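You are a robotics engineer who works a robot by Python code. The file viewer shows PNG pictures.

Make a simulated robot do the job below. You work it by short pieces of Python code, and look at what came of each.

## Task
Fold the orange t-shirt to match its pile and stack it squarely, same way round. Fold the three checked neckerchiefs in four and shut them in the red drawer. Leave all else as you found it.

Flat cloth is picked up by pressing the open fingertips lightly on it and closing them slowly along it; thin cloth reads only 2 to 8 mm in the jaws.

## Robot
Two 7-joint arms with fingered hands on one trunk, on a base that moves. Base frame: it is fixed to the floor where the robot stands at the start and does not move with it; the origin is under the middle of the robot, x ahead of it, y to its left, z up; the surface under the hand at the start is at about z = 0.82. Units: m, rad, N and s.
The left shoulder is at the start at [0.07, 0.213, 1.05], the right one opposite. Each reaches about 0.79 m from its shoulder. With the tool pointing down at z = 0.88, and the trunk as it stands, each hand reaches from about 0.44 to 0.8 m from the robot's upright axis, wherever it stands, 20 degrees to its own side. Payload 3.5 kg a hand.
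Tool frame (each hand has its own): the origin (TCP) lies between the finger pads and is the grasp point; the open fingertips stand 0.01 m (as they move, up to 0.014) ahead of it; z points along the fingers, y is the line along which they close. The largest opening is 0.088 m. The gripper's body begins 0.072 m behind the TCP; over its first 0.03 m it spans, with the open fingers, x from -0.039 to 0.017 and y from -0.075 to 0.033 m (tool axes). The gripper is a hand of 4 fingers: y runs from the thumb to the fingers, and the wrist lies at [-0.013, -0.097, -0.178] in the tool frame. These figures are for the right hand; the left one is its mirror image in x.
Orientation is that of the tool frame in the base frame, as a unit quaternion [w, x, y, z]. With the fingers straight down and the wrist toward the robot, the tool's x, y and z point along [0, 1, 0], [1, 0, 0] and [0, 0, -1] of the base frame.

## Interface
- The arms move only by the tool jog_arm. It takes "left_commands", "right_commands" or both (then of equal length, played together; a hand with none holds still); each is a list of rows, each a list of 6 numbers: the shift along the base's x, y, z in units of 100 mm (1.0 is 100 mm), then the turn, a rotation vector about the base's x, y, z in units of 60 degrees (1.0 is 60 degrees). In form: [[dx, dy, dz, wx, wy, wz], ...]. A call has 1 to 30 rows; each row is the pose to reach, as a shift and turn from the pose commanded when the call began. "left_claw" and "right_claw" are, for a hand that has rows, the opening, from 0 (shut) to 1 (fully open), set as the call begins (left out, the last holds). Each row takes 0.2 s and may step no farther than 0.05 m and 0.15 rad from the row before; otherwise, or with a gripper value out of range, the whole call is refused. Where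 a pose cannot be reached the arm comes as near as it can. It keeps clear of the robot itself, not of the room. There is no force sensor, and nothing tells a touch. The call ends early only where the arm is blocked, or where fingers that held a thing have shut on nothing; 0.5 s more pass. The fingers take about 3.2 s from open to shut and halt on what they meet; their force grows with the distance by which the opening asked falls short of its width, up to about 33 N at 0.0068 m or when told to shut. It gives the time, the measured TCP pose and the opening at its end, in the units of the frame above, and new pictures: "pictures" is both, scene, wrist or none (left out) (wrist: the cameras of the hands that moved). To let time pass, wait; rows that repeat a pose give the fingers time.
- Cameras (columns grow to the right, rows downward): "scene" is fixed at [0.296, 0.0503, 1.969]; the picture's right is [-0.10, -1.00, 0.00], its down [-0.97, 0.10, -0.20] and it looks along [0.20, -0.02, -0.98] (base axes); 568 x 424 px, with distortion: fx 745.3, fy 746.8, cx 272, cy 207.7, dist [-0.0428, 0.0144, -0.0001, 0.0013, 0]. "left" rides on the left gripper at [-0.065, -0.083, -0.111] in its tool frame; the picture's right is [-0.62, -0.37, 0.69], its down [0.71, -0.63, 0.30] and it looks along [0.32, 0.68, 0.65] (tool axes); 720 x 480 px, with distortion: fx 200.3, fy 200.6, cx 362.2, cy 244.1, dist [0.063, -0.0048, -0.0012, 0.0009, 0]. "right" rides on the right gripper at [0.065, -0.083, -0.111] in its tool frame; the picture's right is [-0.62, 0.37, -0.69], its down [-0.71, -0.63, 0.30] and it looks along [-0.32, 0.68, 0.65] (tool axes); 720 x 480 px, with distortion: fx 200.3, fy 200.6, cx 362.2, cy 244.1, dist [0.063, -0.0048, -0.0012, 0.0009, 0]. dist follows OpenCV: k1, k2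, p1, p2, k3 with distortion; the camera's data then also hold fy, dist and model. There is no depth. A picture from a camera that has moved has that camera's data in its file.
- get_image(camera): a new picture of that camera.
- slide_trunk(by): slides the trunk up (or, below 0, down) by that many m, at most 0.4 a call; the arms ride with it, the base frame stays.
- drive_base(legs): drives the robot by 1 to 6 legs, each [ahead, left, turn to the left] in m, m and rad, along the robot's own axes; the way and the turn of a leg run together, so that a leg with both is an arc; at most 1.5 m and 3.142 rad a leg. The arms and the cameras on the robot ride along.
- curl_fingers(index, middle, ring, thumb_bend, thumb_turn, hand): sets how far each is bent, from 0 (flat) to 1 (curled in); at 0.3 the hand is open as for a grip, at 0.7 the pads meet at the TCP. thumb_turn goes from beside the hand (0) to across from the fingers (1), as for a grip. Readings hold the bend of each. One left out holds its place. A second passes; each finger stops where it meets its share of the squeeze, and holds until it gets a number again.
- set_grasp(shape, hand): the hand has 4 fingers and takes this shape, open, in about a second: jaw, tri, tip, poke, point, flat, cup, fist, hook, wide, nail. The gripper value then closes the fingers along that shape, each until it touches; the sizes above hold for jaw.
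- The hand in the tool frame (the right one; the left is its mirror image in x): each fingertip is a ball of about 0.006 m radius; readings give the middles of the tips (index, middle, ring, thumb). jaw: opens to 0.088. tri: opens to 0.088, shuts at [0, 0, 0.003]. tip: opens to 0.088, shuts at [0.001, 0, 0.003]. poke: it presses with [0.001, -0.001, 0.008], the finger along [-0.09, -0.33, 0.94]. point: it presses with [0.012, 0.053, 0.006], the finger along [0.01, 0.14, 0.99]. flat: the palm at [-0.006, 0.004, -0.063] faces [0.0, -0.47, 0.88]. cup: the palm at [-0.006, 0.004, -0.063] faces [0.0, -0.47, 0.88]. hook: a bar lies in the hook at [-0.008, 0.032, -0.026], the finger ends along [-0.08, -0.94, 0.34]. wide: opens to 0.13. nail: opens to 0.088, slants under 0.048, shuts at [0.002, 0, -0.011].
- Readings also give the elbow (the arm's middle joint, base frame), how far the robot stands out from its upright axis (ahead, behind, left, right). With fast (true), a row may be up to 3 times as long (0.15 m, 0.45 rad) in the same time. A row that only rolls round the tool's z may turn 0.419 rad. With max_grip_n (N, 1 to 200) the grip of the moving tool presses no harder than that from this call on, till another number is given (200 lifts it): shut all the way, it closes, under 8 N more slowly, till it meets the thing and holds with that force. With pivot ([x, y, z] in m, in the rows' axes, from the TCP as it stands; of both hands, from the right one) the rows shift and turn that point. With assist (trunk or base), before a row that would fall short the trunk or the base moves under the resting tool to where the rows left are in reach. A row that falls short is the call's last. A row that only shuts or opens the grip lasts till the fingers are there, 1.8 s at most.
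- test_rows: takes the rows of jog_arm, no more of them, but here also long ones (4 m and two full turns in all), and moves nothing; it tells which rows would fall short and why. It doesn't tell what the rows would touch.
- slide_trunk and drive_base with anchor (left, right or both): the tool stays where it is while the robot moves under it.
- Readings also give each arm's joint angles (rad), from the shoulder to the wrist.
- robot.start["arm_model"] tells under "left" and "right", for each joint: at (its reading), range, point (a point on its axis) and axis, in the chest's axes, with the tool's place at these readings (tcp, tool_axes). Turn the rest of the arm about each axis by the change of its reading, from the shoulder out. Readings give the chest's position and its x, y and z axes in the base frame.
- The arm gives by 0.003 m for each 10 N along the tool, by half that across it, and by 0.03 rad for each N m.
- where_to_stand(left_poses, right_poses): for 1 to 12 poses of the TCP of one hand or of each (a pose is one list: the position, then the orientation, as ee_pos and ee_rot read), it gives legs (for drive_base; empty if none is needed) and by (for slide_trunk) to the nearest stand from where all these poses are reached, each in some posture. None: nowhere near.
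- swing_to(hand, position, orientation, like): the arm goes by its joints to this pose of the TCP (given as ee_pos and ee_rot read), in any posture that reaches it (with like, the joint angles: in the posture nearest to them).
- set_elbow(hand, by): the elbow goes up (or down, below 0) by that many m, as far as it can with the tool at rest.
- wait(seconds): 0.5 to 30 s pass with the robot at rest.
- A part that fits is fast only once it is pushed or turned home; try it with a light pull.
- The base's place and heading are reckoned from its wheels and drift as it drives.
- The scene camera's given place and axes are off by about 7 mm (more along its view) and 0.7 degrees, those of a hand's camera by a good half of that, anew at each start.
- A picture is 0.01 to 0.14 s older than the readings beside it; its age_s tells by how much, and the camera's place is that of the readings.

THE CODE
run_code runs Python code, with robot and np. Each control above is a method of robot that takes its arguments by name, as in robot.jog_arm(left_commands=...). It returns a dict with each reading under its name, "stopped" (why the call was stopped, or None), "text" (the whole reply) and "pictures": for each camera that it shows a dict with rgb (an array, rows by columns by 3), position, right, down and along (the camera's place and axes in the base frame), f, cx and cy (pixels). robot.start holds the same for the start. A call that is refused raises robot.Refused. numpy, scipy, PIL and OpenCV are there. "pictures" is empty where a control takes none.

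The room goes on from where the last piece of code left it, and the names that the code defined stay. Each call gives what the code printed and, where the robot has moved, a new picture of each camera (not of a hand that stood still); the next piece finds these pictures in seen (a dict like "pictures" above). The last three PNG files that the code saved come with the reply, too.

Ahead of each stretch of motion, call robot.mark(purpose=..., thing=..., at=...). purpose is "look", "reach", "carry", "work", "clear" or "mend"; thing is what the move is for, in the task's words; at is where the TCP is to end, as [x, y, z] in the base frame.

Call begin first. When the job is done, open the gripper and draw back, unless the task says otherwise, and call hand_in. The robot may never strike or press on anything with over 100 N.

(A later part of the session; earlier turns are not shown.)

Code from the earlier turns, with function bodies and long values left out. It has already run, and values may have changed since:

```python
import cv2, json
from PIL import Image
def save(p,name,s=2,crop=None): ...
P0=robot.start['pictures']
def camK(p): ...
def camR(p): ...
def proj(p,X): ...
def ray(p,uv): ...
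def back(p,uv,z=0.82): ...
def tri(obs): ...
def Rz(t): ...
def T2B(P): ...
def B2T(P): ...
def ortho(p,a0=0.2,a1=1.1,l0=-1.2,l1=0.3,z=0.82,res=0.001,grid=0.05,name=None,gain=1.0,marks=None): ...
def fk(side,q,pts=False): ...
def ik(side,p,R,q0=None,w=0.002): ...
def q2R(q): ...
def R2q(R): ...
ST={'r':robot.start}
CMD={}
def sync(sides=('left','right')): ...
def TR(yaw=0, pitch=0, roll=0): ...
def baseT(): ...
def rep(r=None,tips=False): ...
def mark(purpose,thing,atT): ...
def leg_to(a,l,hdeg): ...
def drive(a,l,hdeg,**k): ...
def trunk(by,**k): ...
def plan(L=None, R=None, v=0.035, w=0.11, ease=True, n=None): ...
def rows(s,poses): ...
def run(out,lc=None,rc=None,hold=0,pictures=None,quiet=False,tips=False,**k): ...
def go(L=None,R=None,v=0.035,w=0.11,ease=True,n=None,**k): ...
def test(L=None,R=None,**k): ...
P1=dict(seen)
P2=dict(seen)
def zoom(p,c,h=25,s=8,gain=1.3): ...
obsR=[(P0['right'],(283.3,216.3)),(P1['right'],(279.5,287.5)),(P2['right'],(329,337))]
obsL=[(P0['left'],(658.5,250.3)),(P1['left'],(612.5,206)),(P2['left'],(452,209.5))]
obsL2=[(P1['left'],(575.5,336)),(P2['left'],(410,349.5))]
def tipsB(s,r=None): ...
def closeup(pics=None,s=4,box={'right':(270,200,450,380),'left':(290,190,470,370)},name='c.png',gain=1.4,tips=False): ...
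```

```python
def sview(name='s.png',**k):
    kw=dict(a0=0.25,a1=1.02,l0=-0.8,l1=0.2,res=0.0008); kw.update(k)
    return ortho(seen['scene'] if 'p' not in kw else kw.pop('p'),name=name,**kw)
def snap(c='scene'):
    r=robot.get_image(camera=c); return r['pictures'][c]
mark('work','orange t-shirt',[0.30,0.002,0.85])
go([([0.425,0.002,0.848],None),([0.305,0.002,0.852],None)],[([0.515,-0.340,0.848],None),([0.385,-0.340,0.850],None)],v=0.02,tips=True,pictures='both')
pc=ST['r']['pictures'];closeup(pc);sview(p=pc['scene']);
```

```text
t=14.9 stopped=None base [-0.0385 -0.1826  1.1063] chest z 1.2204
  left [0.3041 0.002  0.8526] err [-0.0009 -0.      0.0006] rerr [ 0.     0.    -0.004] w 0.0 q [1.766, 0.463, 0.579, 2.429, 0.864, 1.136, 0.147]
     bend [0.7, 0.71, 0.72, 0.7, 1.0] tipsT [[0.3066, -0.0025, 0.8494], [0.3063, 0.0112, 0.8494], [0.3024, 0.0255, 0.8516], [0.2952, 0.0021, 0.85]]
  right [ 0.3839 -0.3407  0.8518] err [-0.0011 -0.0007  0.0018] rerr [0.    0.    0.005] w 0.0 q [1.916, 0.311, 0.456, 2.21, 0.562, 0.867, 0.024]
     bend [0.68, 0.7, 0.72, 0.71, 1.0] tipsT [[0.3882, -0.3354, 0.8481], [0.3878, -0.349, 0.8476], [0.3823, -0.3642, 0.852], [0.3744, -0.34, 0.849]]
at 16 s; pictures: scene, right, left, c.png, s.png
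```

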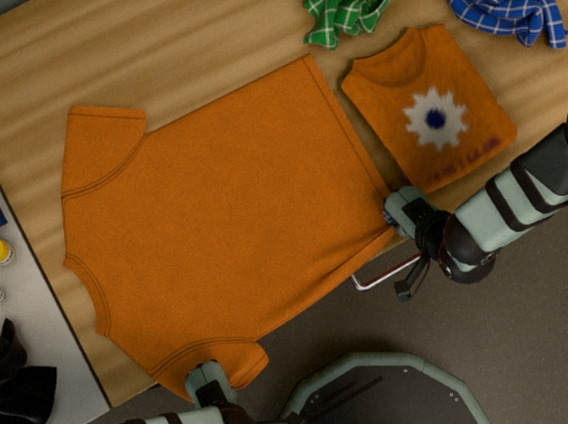

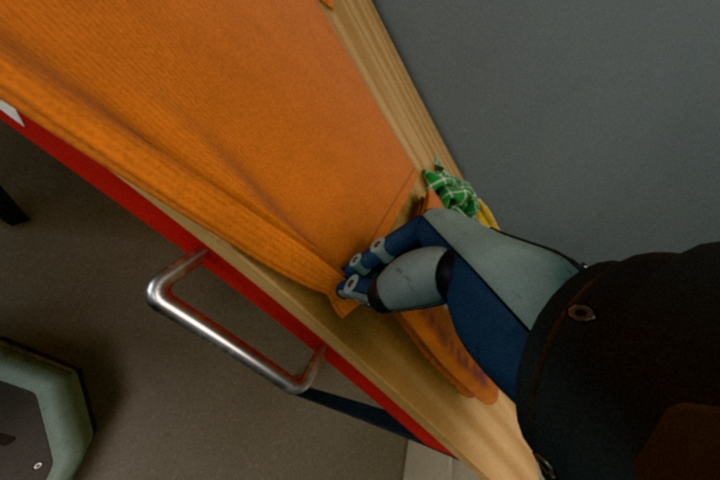

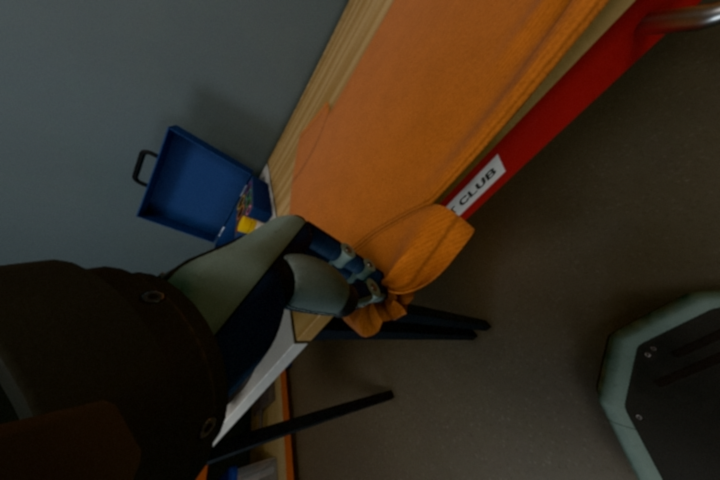

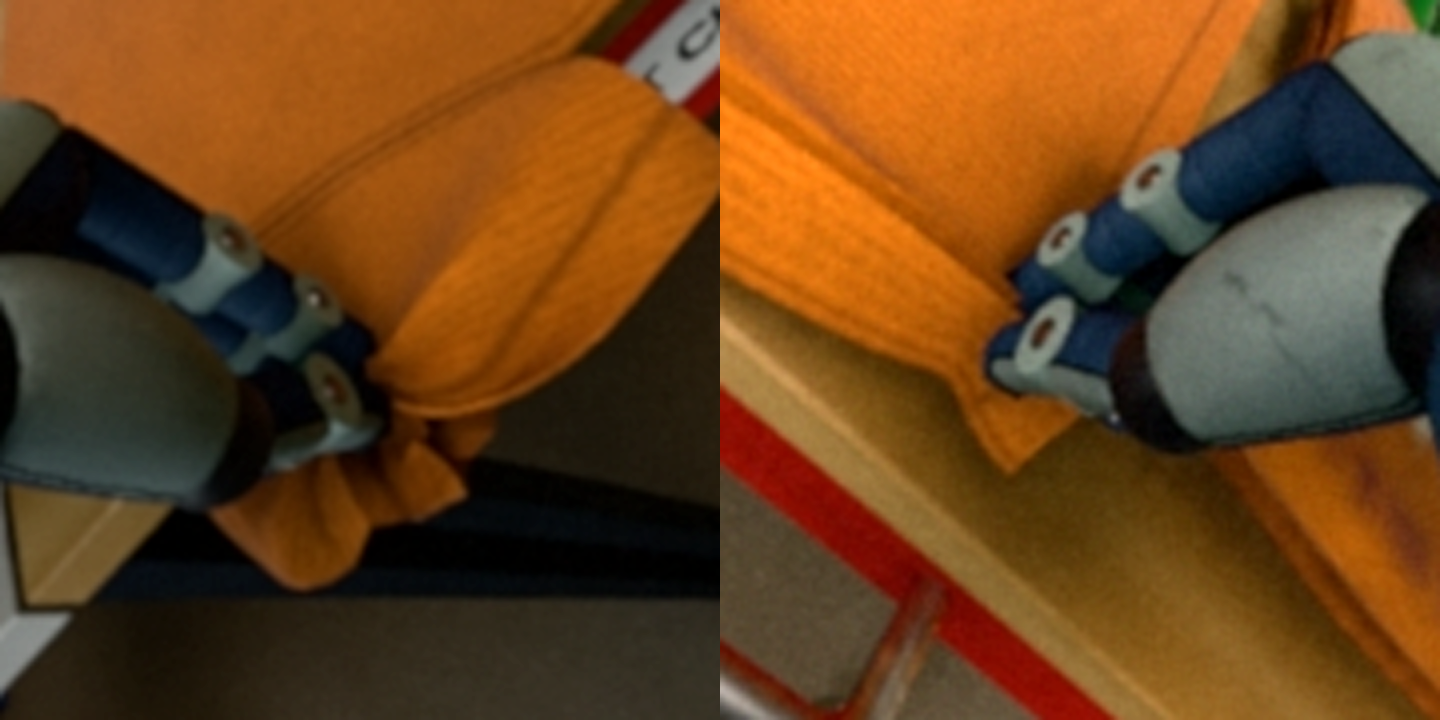

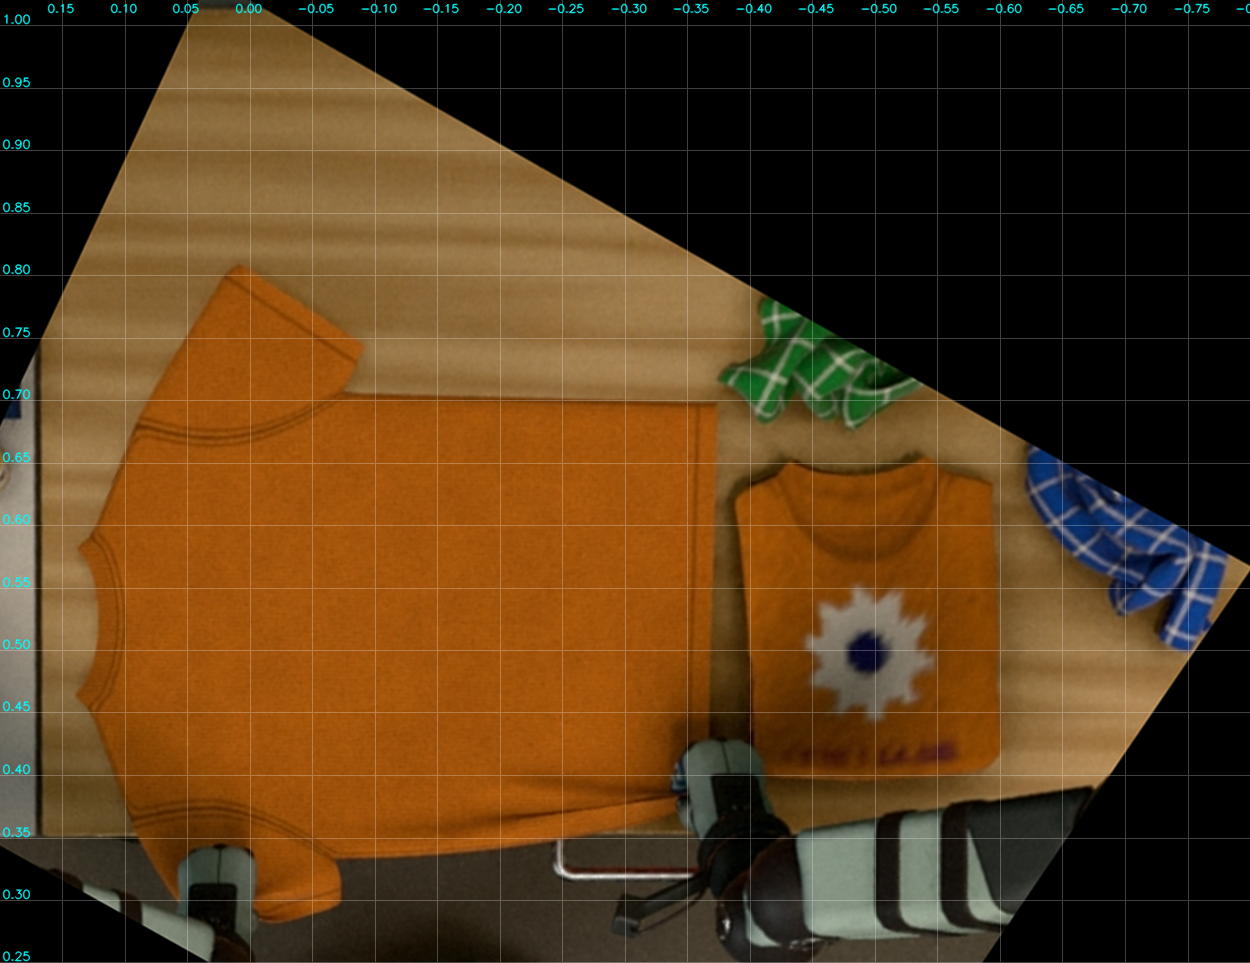

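```python
L=[([0.355,0.002,0.922],TR(0,-5)),([0.43,0.001,0.952],TR(0,-18)),([0.505,0.0,0.92],TR(0,-30)),([0.548,-0.001,0.858],TR(0,-40))]
Rr=[([0.398,-0.341,0.872],TR(0,-5)),([0.422,-0.342,0.882],TR(0,-18)),([0.443,-0.343,0.872],TR(0,-30)),([0.453,-0.343,0.853],TR(0,-40))]
r=test(L,Rr,v=0.025)
if 'every row' in r['text']:
    mark('work','orange t-shirt',[0.548,0,0.858])
    go(L,Rr,v=0.025,tips=True,pictures='both')
    pc=ST['r']['pictures'];closeup(pc);sview(p=pc['scene']);
```

```text
16 rows: every row is in reach
left fingertips at the last pose, as now bent (base frame): [[0.502, 0.215, 0.855], [0.497, 0.228, 0.856], [0.49, 0.241, 0.859], [0.493, 0.216, 0.863]]
right fingertips at the last pose, as now bent (base frame): [[0.55, -0.127, 0.849], [0.556, -0.139, 0.849], [0.561, -0.153, 0.855], [0.544, -0.134, 0.858]]
t=21.7 stopped=None base [-0.0385 -0.1826  1.1063] chest z 1.2212
  left [ 0.5489 -0.0024  0.8579] err [ 0.0009 -0.0014 -0.0001] rerr [ 0.004 -0.001 -0.002] w 0.0 q [1.468, -0.084, 0.281, 0.342, 0.649, -1.082, -0.543]
     bend [0.72, 0.7, 0.72, 0.78, 1.0] tipsT [[0.5462, -0.0082, 0.8578], [0.5485, 0.0071, 0.8522], [0.5469, 0.0211, 0.8584], [0.552, -0.0007, 0.8566]]
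  right [ 0.4528 -0.3435  0.8547] err [-0.0002 -0.0005  0.0017] rerr [ 0.007 -0.002  0.   ] w 0.0 q [1.854, 0.199, 0.483, 1.391, 0.585, -0.476, -0.295]
     bend [0.68, 0.71, 0.72, 0.71, 1.0] tipsT [[0.4537, -0.3382, 0.8491], [0.4541, -0.3513, 0.8503], [0.4515, -0.3671, 0.8564], [0.4446, -0.3432, 0.8573]]
at 22 s; pictures: scene, right, left, c.png, s.png
```

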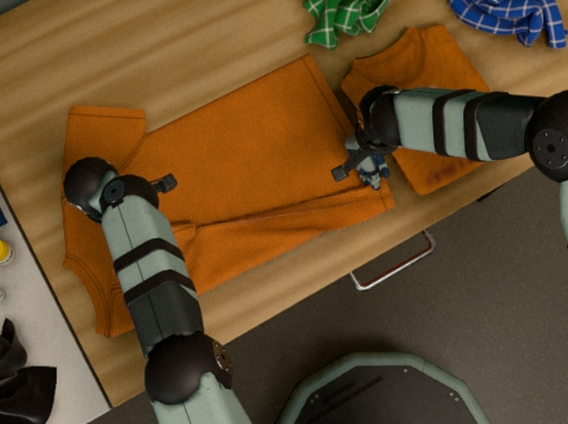

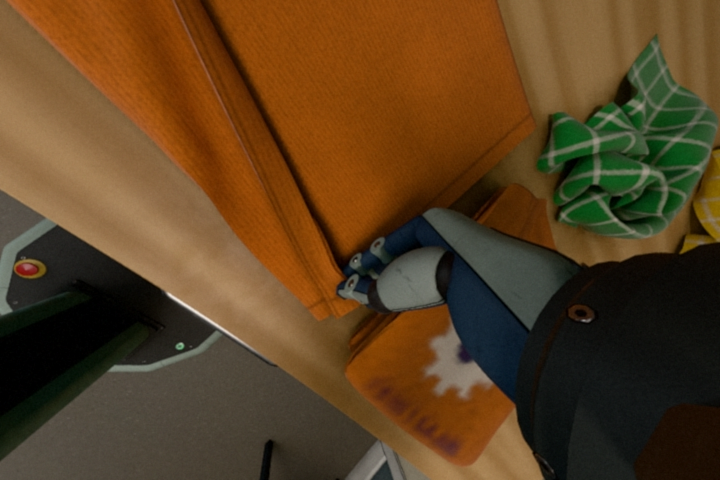

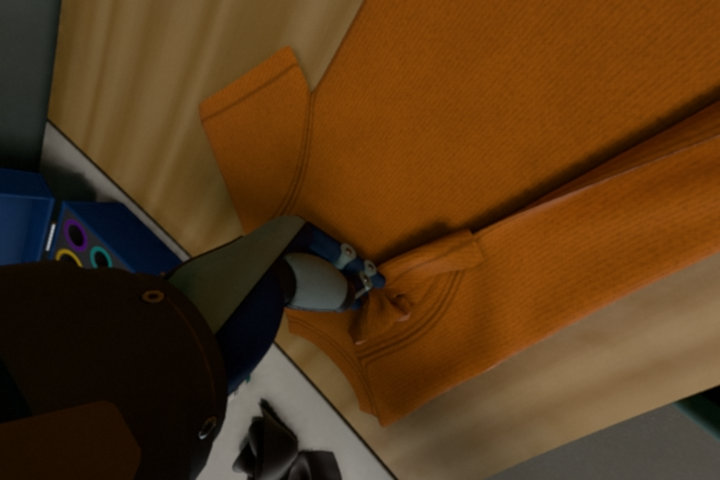

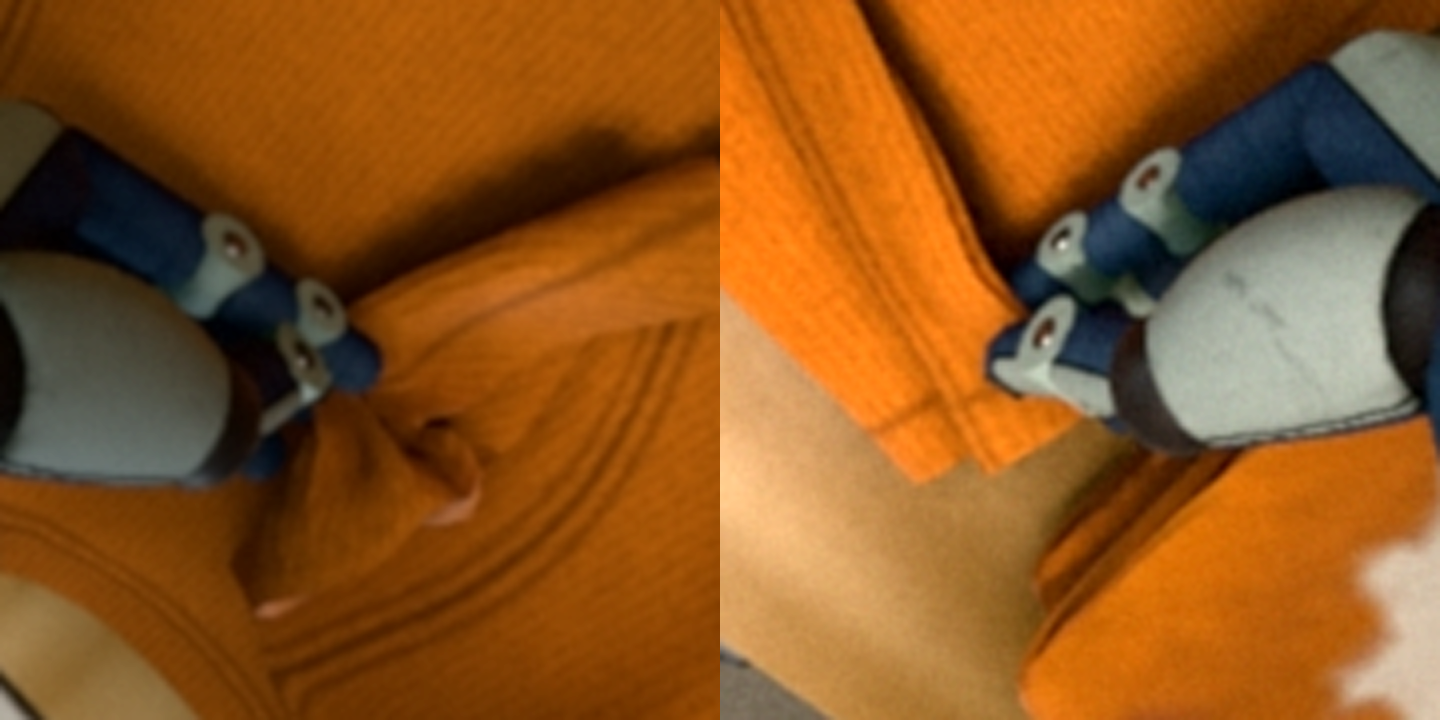

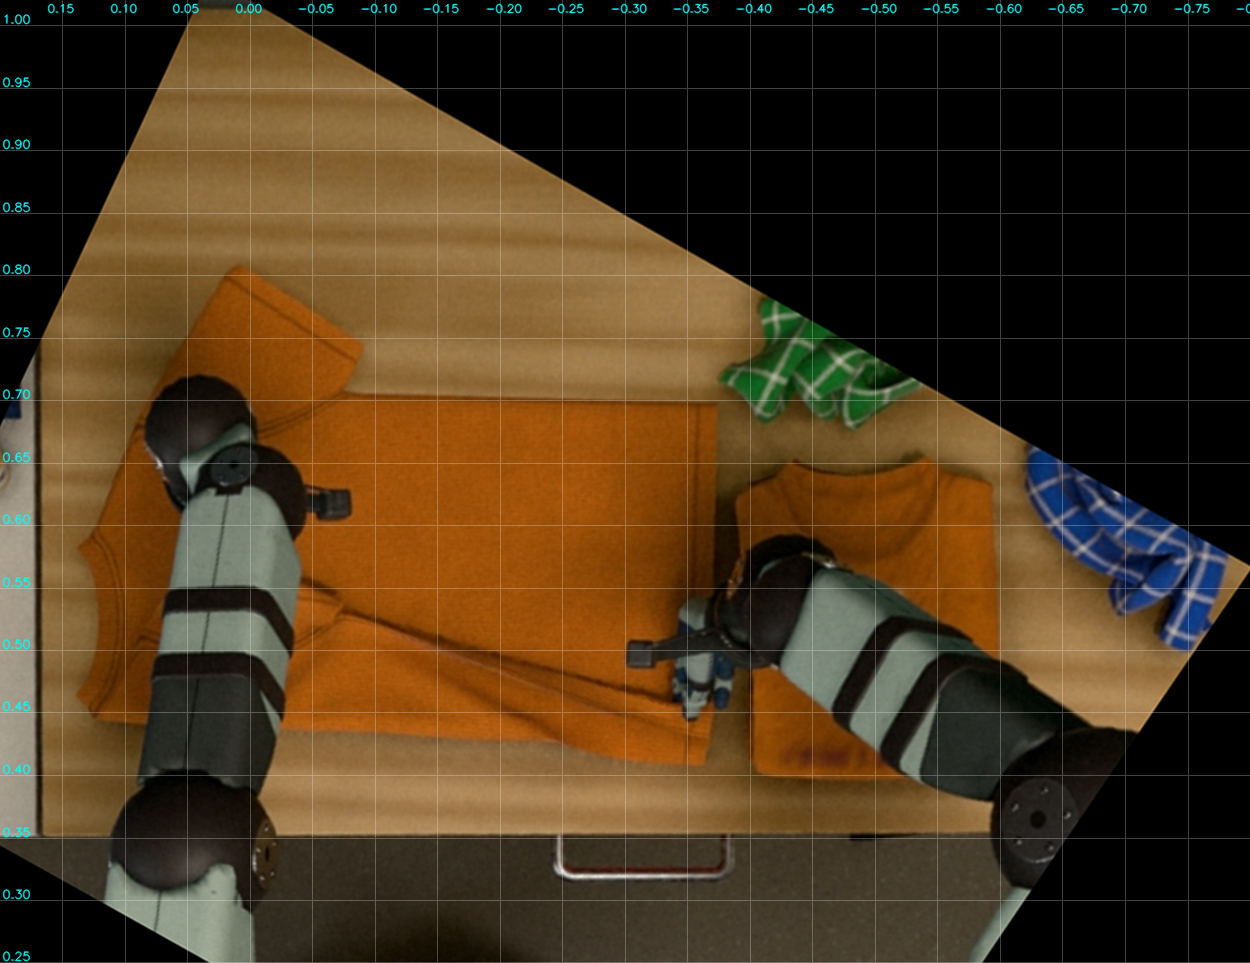

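```python
mark('clear','orange t-shirt',[0.565,0,0.85])
go([([0.566,-0.001,0.853],TR(0,-25))],[([0.474,-0.343,0.852],TR(0,-25))],n=8,ease=False,lc=0.5,rc=0.5,tips=True,pictures='both')
pc=ST['r']['pictures'];closeup(pc);sview(p=pc['scene']);
```

```text
t=25.0 stopped=None base [-0.0385 -0.1826  1.1063] chest z 1.2212
  left [ 0.5652 -0.0014  0.8538] err [-0.0008 -0.0004  0.0008] rerr [ 0.002  0.001 -0.005] w 0.0433 q [1.595, 0.171, 0.852, 0.806, 0.864, -0.34, -0.759]
     bend [0.5, 0.5, 0.5, 0.5, 1.0] tipsT [[0.5888, -0.0063, 0.8385], [0.5895, 0.0079, 0.8394], [0.5912, 0.0212, 0.8419], [0.5372, -0.0006, 0.8637]]
  right [ 0.4731 -0.3434  0.8543] err [-0.0009 -0.0004  0.0023] rerr [ 0.001  0.002 -0.   ] w 0.0445 q [1.911, 0.253, 0.49, 1.574, 0.525, -0.12, -0.237]
     bend [0.5, 0.5, 0.5, 0.5, 1.0] tipsT [[0.4977, -0.3378, 0.8395], [0.497, -0.3521, 0.8398], [0.4977, -0.3662, 0.8427], [0.446, -0.3426, 0.8646]]
at 25 s; pictures: scene, right, left, c.png, s.png
```

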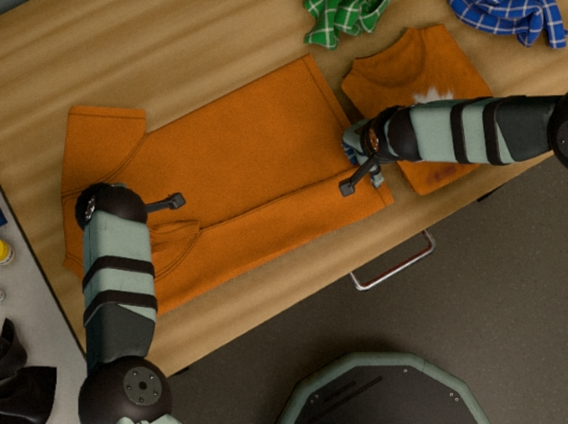

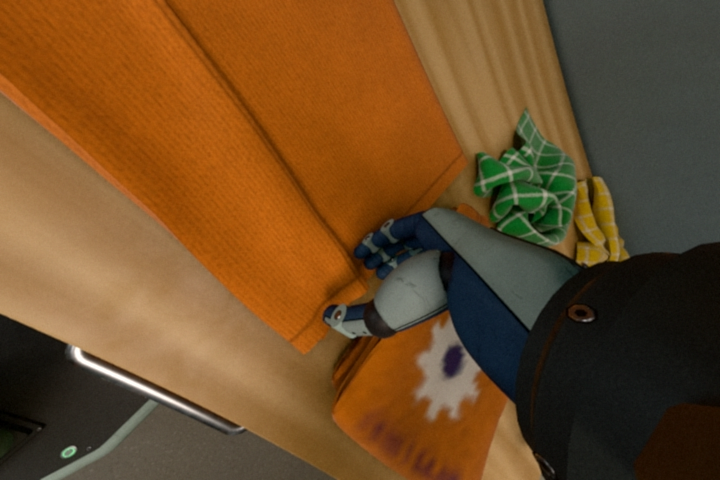

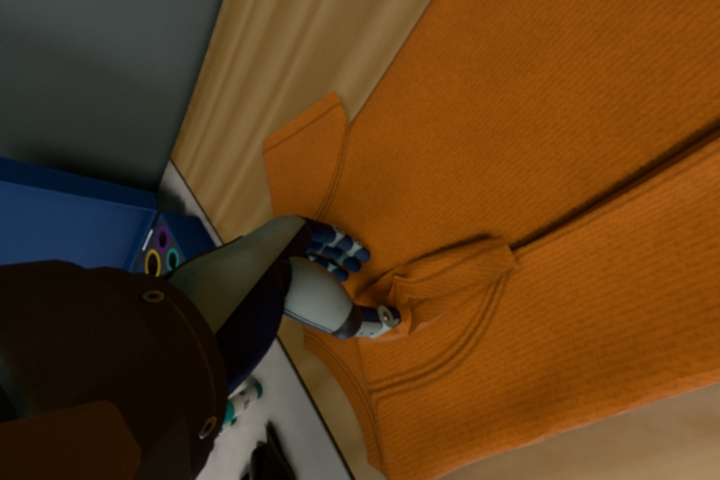

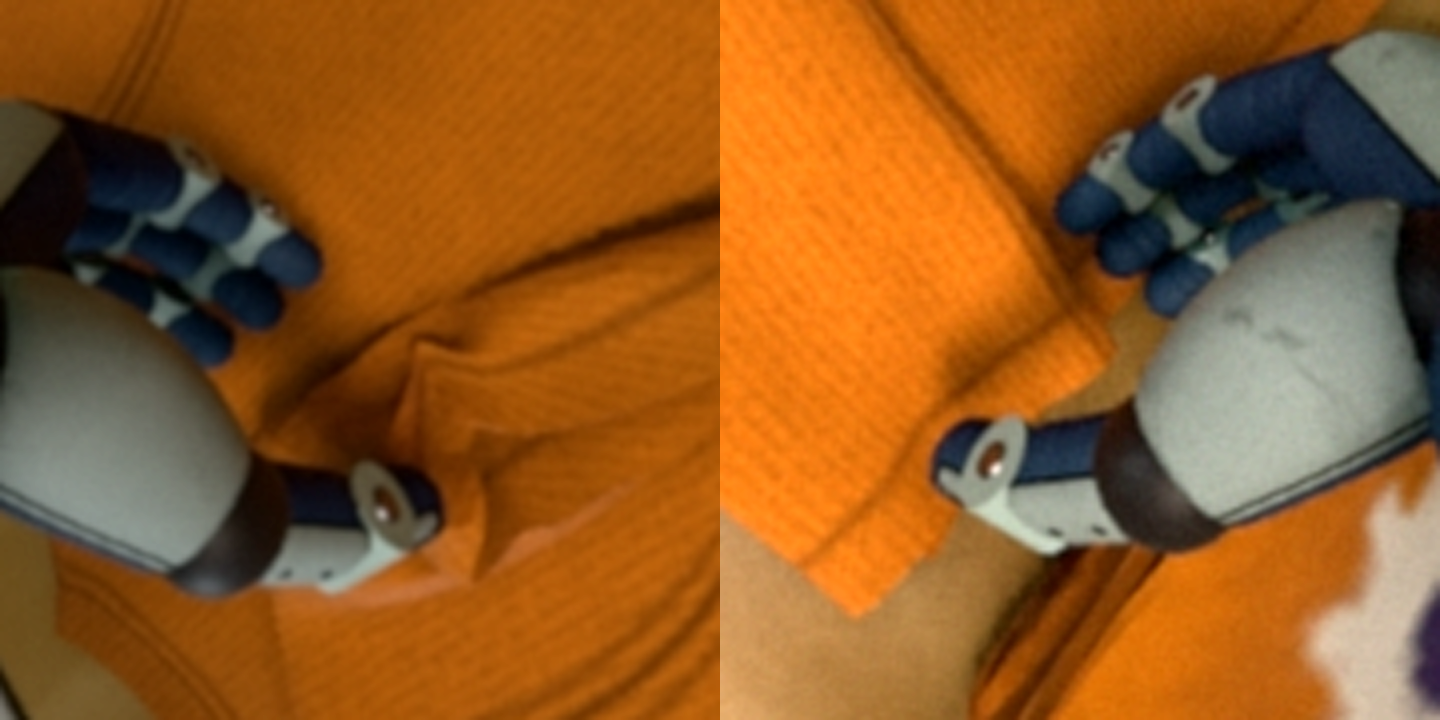

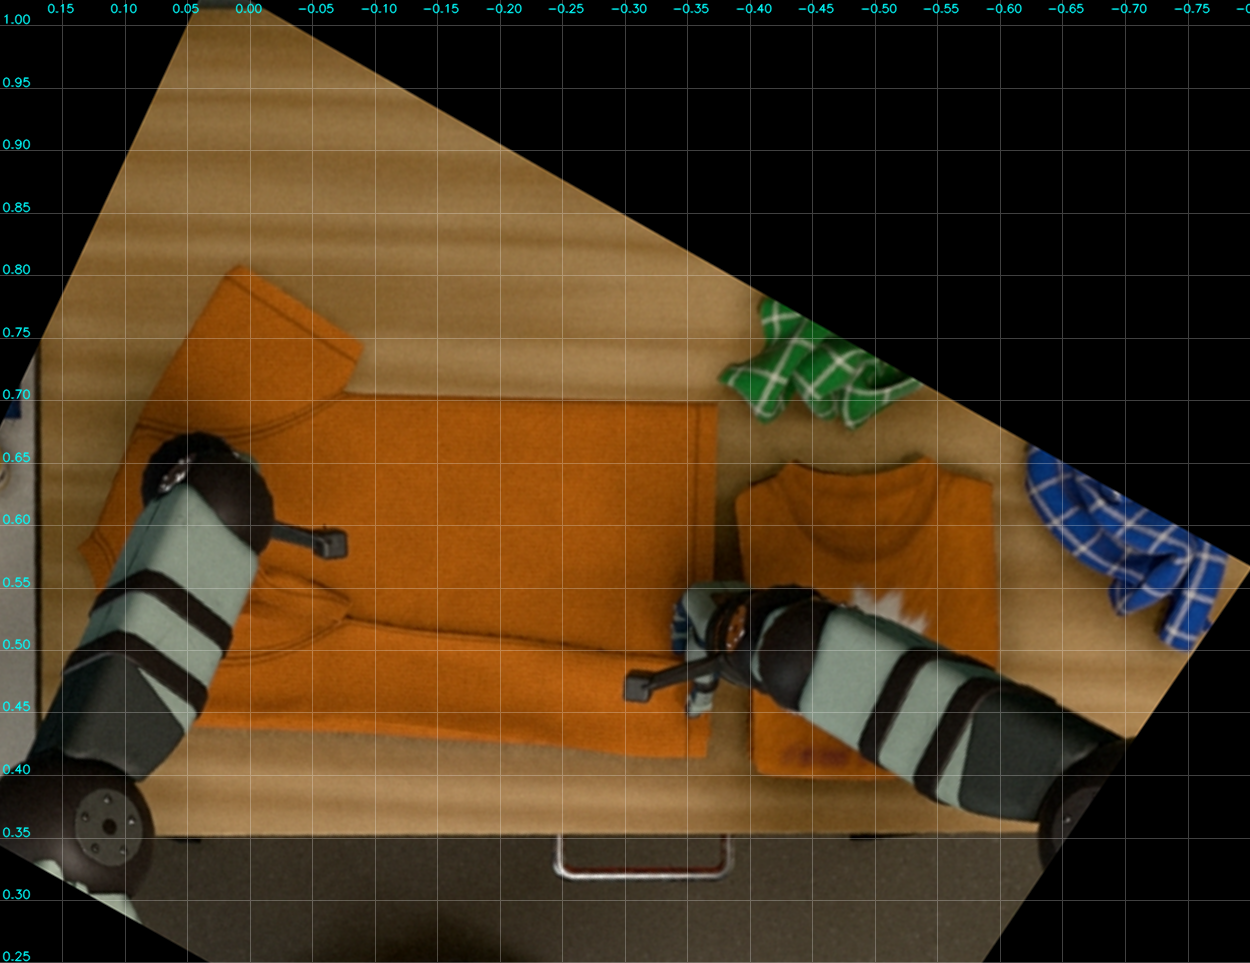

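```python
ortho(seen['left'],a0=0.38,a1=0.72,l0=-0.2,l1=0.2,z=0.832,res=0.0004,grid=0.02,name='l.png',gain=1.5,marks=B2T(tipsB('left')));
```

```text
at 25 s; pictures: l.png
```

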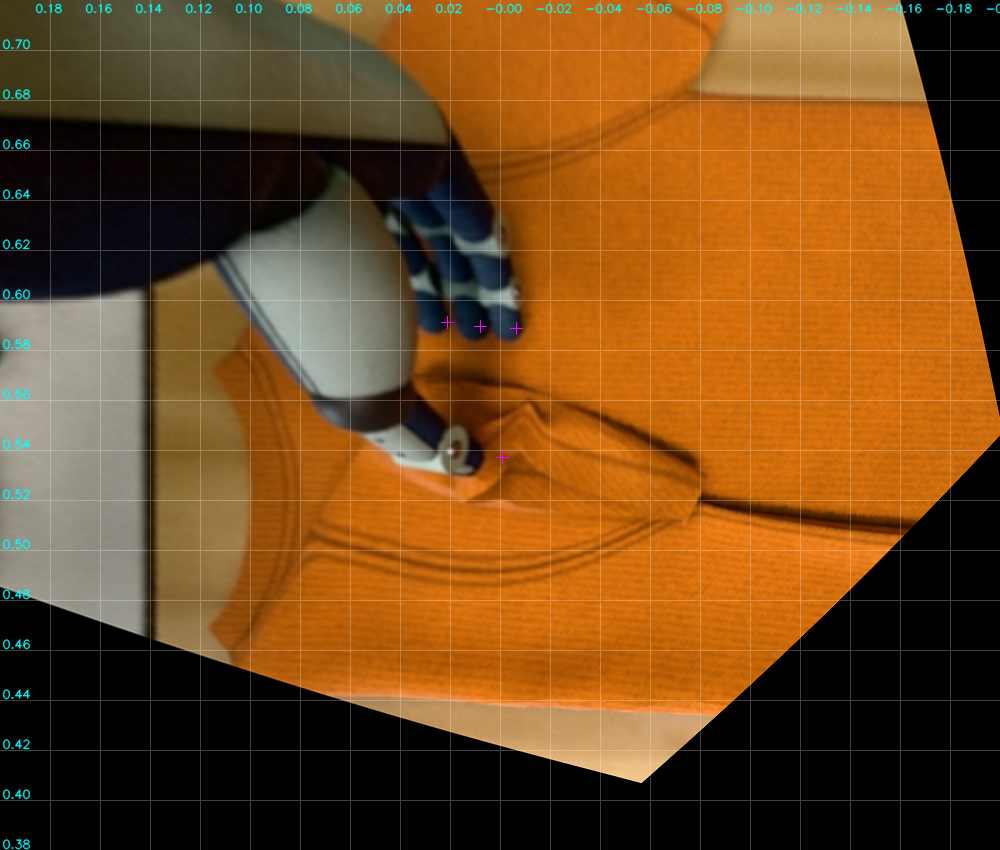

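```python
mark('work','orange t-shirt',[0.655,-0.003,0.86])
L=[([0.540,0.0,0.857],TR(0,8)),([0.536,0.0,0.847],TR(0,15)),([0.58,-0.002,0.847],None),([0.64,-0.004,0.846],None),([0.645,-0.008,0.875],TR(0,5))]
Rr=[([0.485,-0.344,0.872],TR(0,-15)),([0.50,-0.344,0.878],TR(0,-10)),([0.52,-0.345,0.88],TR(0,-5)),([0.54,-0.346,0.88],TR(0,0)),([0.548,-0.346,0.88],TR(0,0))]
go(L,Rr,v=0.022,rc=0.38,tips=True,pictures='both')
pc=ST['r']['pictures'];closeup(pc);sview(p=pc['scene']);
```

```text
t=29.1 stopped=None base [-0.0385 -0.1826  1.1063] chest z 1.2216
  left [ 0.6435 -0.0078  0.8761] err [-0.0015  0.0002  0.0011] rerr [-0.001 -0.002 -0.002] w 0.0433 q [1.616, 0.318, 0.885, 1.091, 0.49, 0.236, -0.705]
     bend [0.5, 0.5, 0.5, 0.5, 1.0] tipsT [[0.6717, -0.0128, 0.8748], [0.6718, 0.0014, 0.8758], [0.672, 0.0148, 0.8787], [0.6143, -0.0072, 0.8706]]
  right [ 0.547  -0.3463  0.8819] err [-0.001  -0.0003  0.0019] rerr [0.002 0.004 0.   ] w 0.0334 q [1.937, 0.295, 0.48, 1.642, 0.414, 0.337, -0.26]
     bend [0.55, 0.55, 0.55, 0.55, 1.0] tipsT [[0.5691, -0.3412, 0.8791], [0.5697, -0.3554, 0.8787], [0.57, -0.3696, 0.8822], [0.5239, -0.3465, 0.8785]]
at 29 s; pictures: scene, right, left, c.png, s.png
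```

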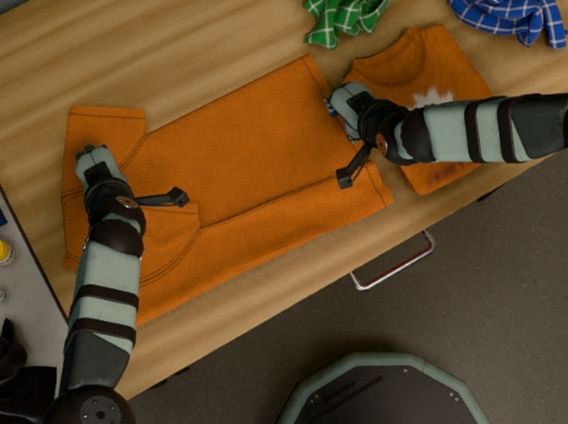

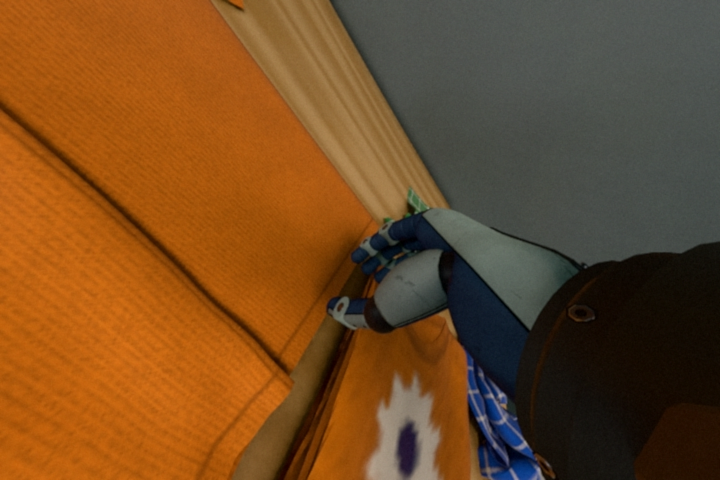

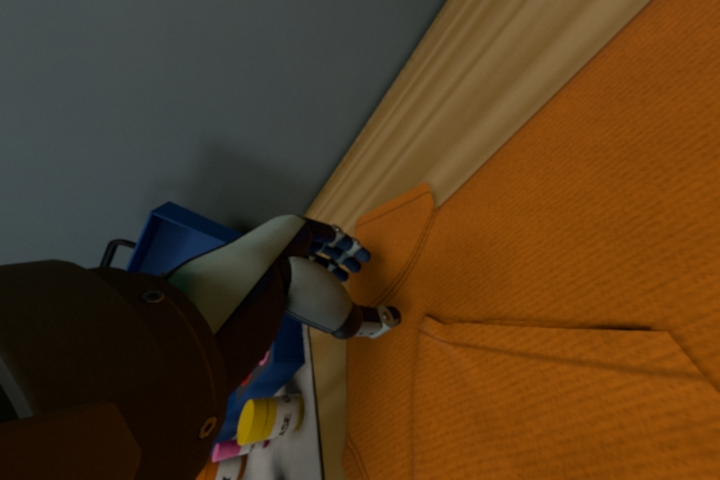

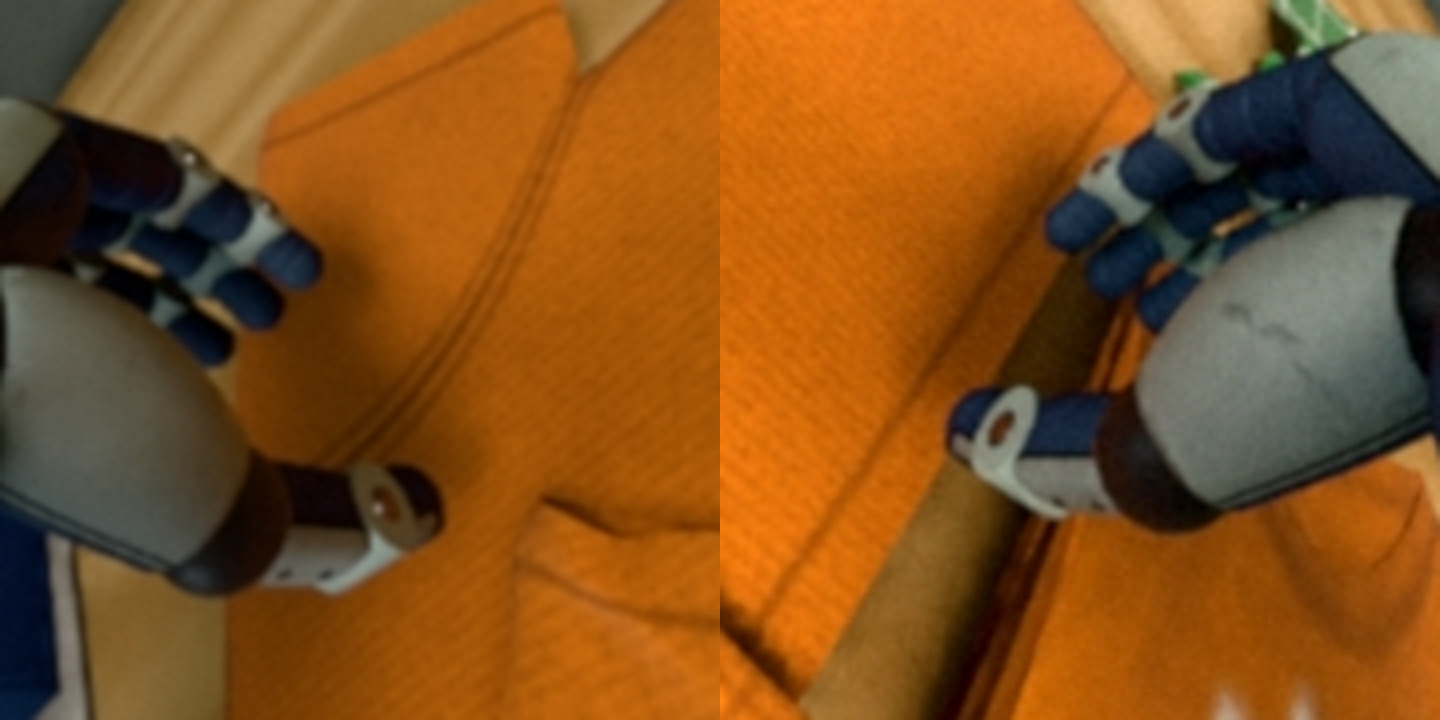

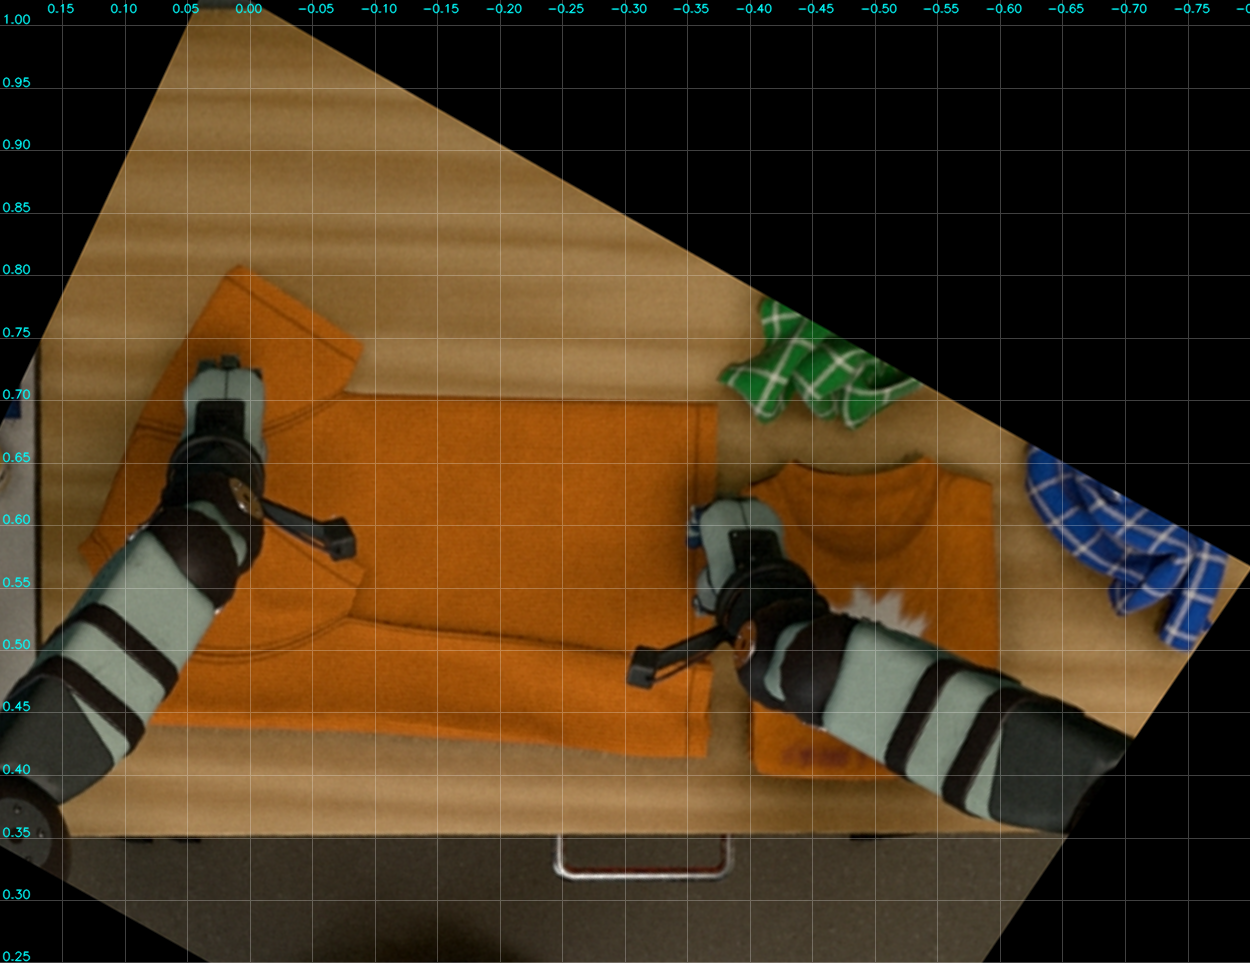

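```python
mark('reach','orange t-shirt',[0.768,-0.012,0.875])
r=robot.drive_base(legs=[[0.125,-0.003,0]]); ST['r']=r; sync(); rep(tips=True)
def wviews(z=0.821,half=0.12,res=0.0004,name='w.png',pics=None,cen=None,sides=('left','right'),grid=0.02):
    ims=[]
    for s in sides:
        p=pics[s] if pics else snap(s); c=B2T(ST['r'][s+'_ee_pos']) if cen is None else cen[s]
        ims.append(ortho(p,c[0]-half,c[0]+half-1e-6,c[1]-half,c[1]+half-1e-6,z=z,res=res,grid=grid,gain=1.5 if s=='left' else 1.15,marks=B2T(tipsB(s))))
    h=min(i.shape[0] for i in ims)
    Image.fromarray(np.hstack([i[:h] for i in ims])).save(name)
wviews()
```

```text
t=31.2 stopped=None base [ 0.0938 -0.18    0.8771] chest z 1.2216
  left [ 0.7718 -0.0086  0.8759] err [0. 0. 0.] rerr [0. 0. 0.] w 0.0433 q [1.616, 0.311, 0.883, 1.08, 0.499, 0.229, -0.705]
     bend [0.5, 0.5, 0.5, 0.5, 1.0] tipsT [[0.7999, -0.0135, 0.8745], [0.8, 0.0007, 0.8755], [0.8002, 0.0141, 0.8785], [0.7425, -0.0079, 0.8705]]
  right [ 0.6748 -0.3467  0.8816] err [0. 0. 0.] rerr [0. 0. 0.] w 0.0334 q [1.936, 0.295, 0.48, 1.642, 0.412, 0.337, -0.262]
     bend [0.55, 0.55, 0.55, 0.55, 1.0] tipsT [[0.697, -0.3416, 0.8788], [0.6977, -0.3559, 0.8784], [0.6979, -0.37, 0.8819], [0.6518, -0.347, 0.8782]]
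at 31 s; pictures: scene, right, left, w.png
```

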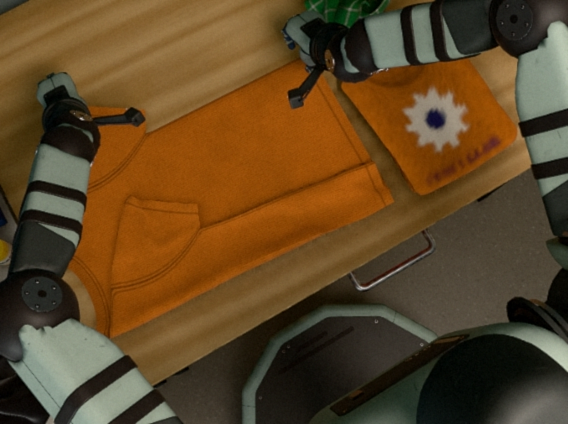

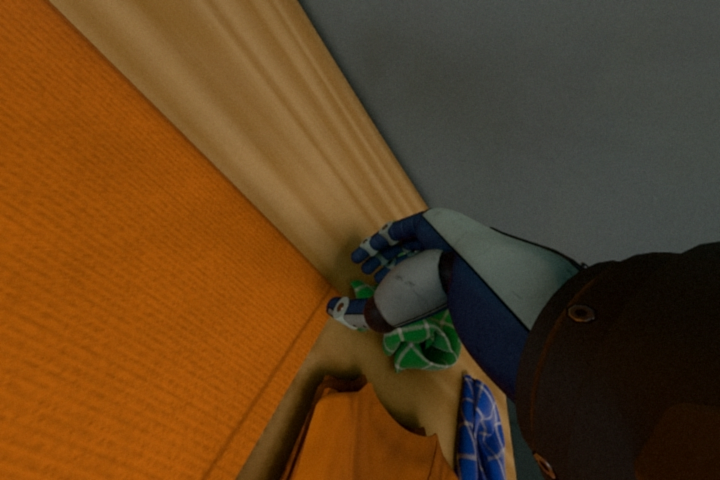

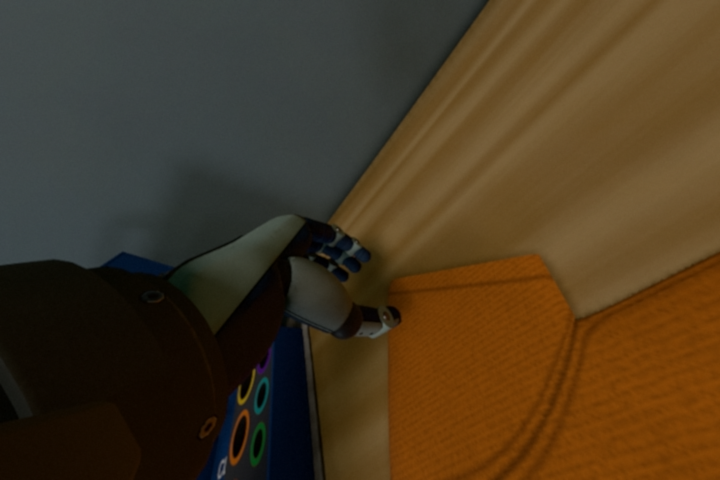

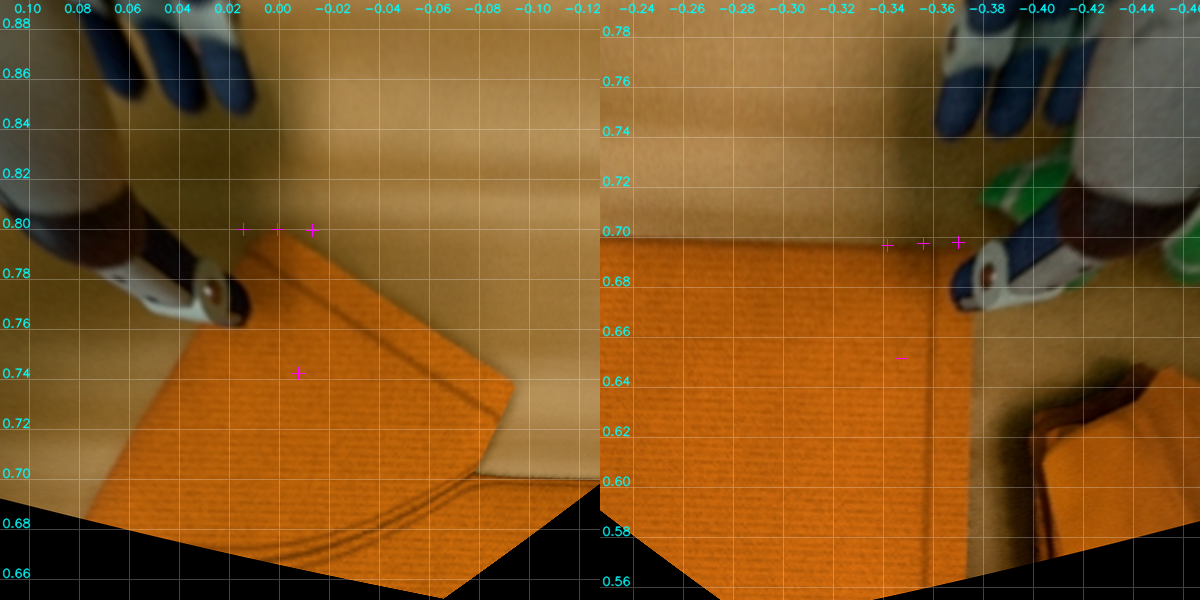

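```python
def pinch(Lp=None,Rp=None,open0=0.38,shiftL=(0,0,0),shiftR=(0,0,0),**k):
    # close while shifting the TCP so that one side of the hand stays put
    n=max(2,int(round(open0*3.2/0.2)))
    out={}
    for s,on,sh in (('left',Lp,shiftL),('right',Rp,shiftR)):
        if on:
            p,Rm=CMD[s]; out[s]=[(p+T2B(np.array(sh,float))*min(1,(i+1)/n),Rm) for i in range(n+1)]
    return run(out,lc=0,rc=0,**k)
mark('reach','orange t-shirt',[0.762,-0.012,0.829])
go([([0.763,-0.012,0.842],TR()),([0.762,-0.012,0.829],None)],[([0.668,-0.350,0.845],TR()),([0.667,-0.350,0.832],None)],v=0.015,lc=0.38,rc=0.38,tips=True)
```

```text
t=32.5 stopped=None base [ 0.0938 -0.18    0.8771] chest z 1.2219
  left [ 0.7623 -0.0119  0.8321] err [0.0003 0.0001 0.0031] rerr [-0.001 -0.006  0.   ] w 0.0347 q [1.511, 0.234, 0.862, 0.915, 0.492, 0.127, -0.71]
     bend [0.55, 0.55, 0.55, 0.53, 1.0] tipsT [[0.7852, -0.0167, 0.8299], [0.7852, -0.003, 0.8293], [0.7856, 0.0111, 0.832], [0.7392, -0.0119, 0.8304]]
  right [ 0.6668 -0.3496  0.8349] err [-0.0002  0.0004  0.0029] rerr [0.002 0.001 0.   ] w 0.0336 q [1.81, 0.278, 0.452, 1.578, 0.344, 0.401, -0.279]
     bend [0.55, 0.55, 0.55, 0.55, 1.0] tipsT [[0.689, -0.3445, 0.8322], [0.6896, -0.3588, 0.8318], [0.6898, -0.3729, 0.8352], [0.6429, -0.3496, 0.8329]]
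at 32 s; pictures: scene, right, left
```

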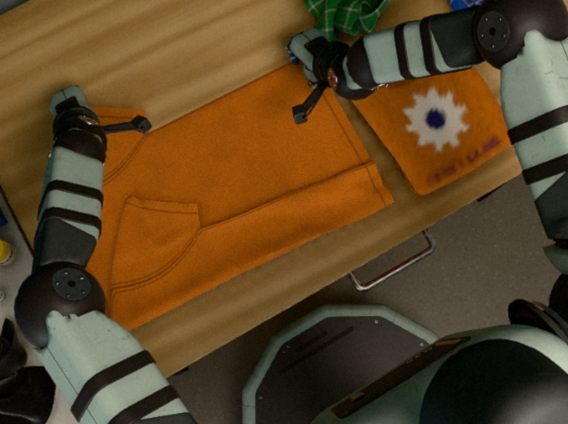

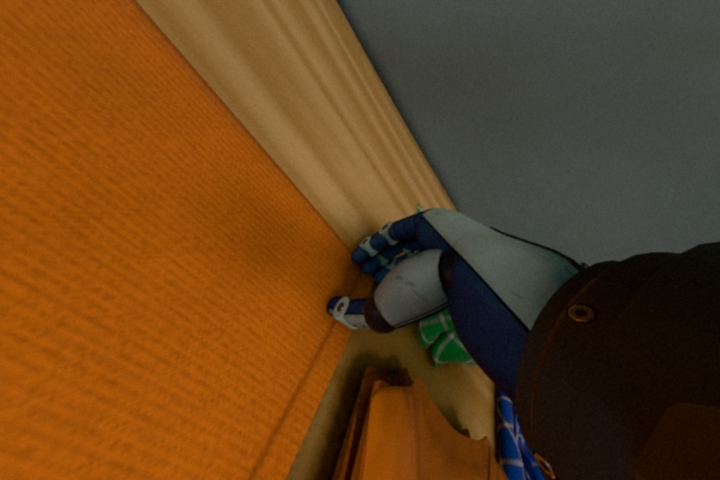

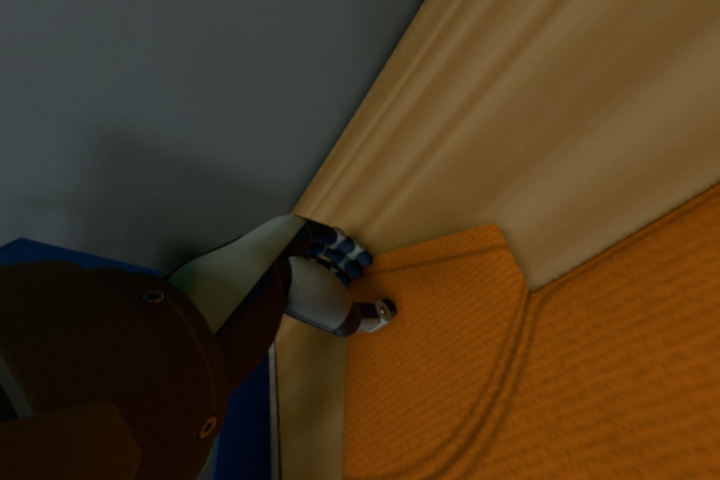

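```python
pinch(True,True,shiftL=(-0.012,0,-0.001),shiftR=(-0.012,0,-0.001),max_grip_n=15,tips=True,pictures='both')
pc=ST['r']['pictures'];closeup(pc);sview(p=pc['scene']);
```

```text
t=34.3 stopped=None base [ 0.0938 -0.18    0.8771] chest z 1.2216
  left [ 0.7504 -0.0118  0.8328] err [0.0004 0.0002 0.0048] rerr [-0.001 -0.01   0.   ] w 0.0 q [1.532, 0.269, 0.86, 1.007, 0.492, 0.178, -0.693]
     bend [0.68, 0.71, 0.72, 0.7, 1.0] tipsT [[0.7546, -0.0171, 0.8289], [0.7496, -0.0025, 0.8291], [0.7499, 0.0127, 0.8335], [0.7405, -0.0117, 0.8294]]
  right [ 0.6549 -0.3486  0.8356] err [-0.0001  0.0014  0.0046] rerr [ 0.004 -0.002  0.   ] w 0.0 q [1.822, 0.284, 0.449, 1.627, 0.347, 0.436, -0.269]
     bend [0.7, 0.7, 0.72, 0.7, 1.0] tipsT [[0.657, -0.3424, 0.8316], [0.6587, -0.3578, 0.8317], [0.6553, -0.3716, 0.8351], [0.6443, -0.3489, 0.8322]]
at 35 s; pictures: scene, right, left, c.png, s.png
```

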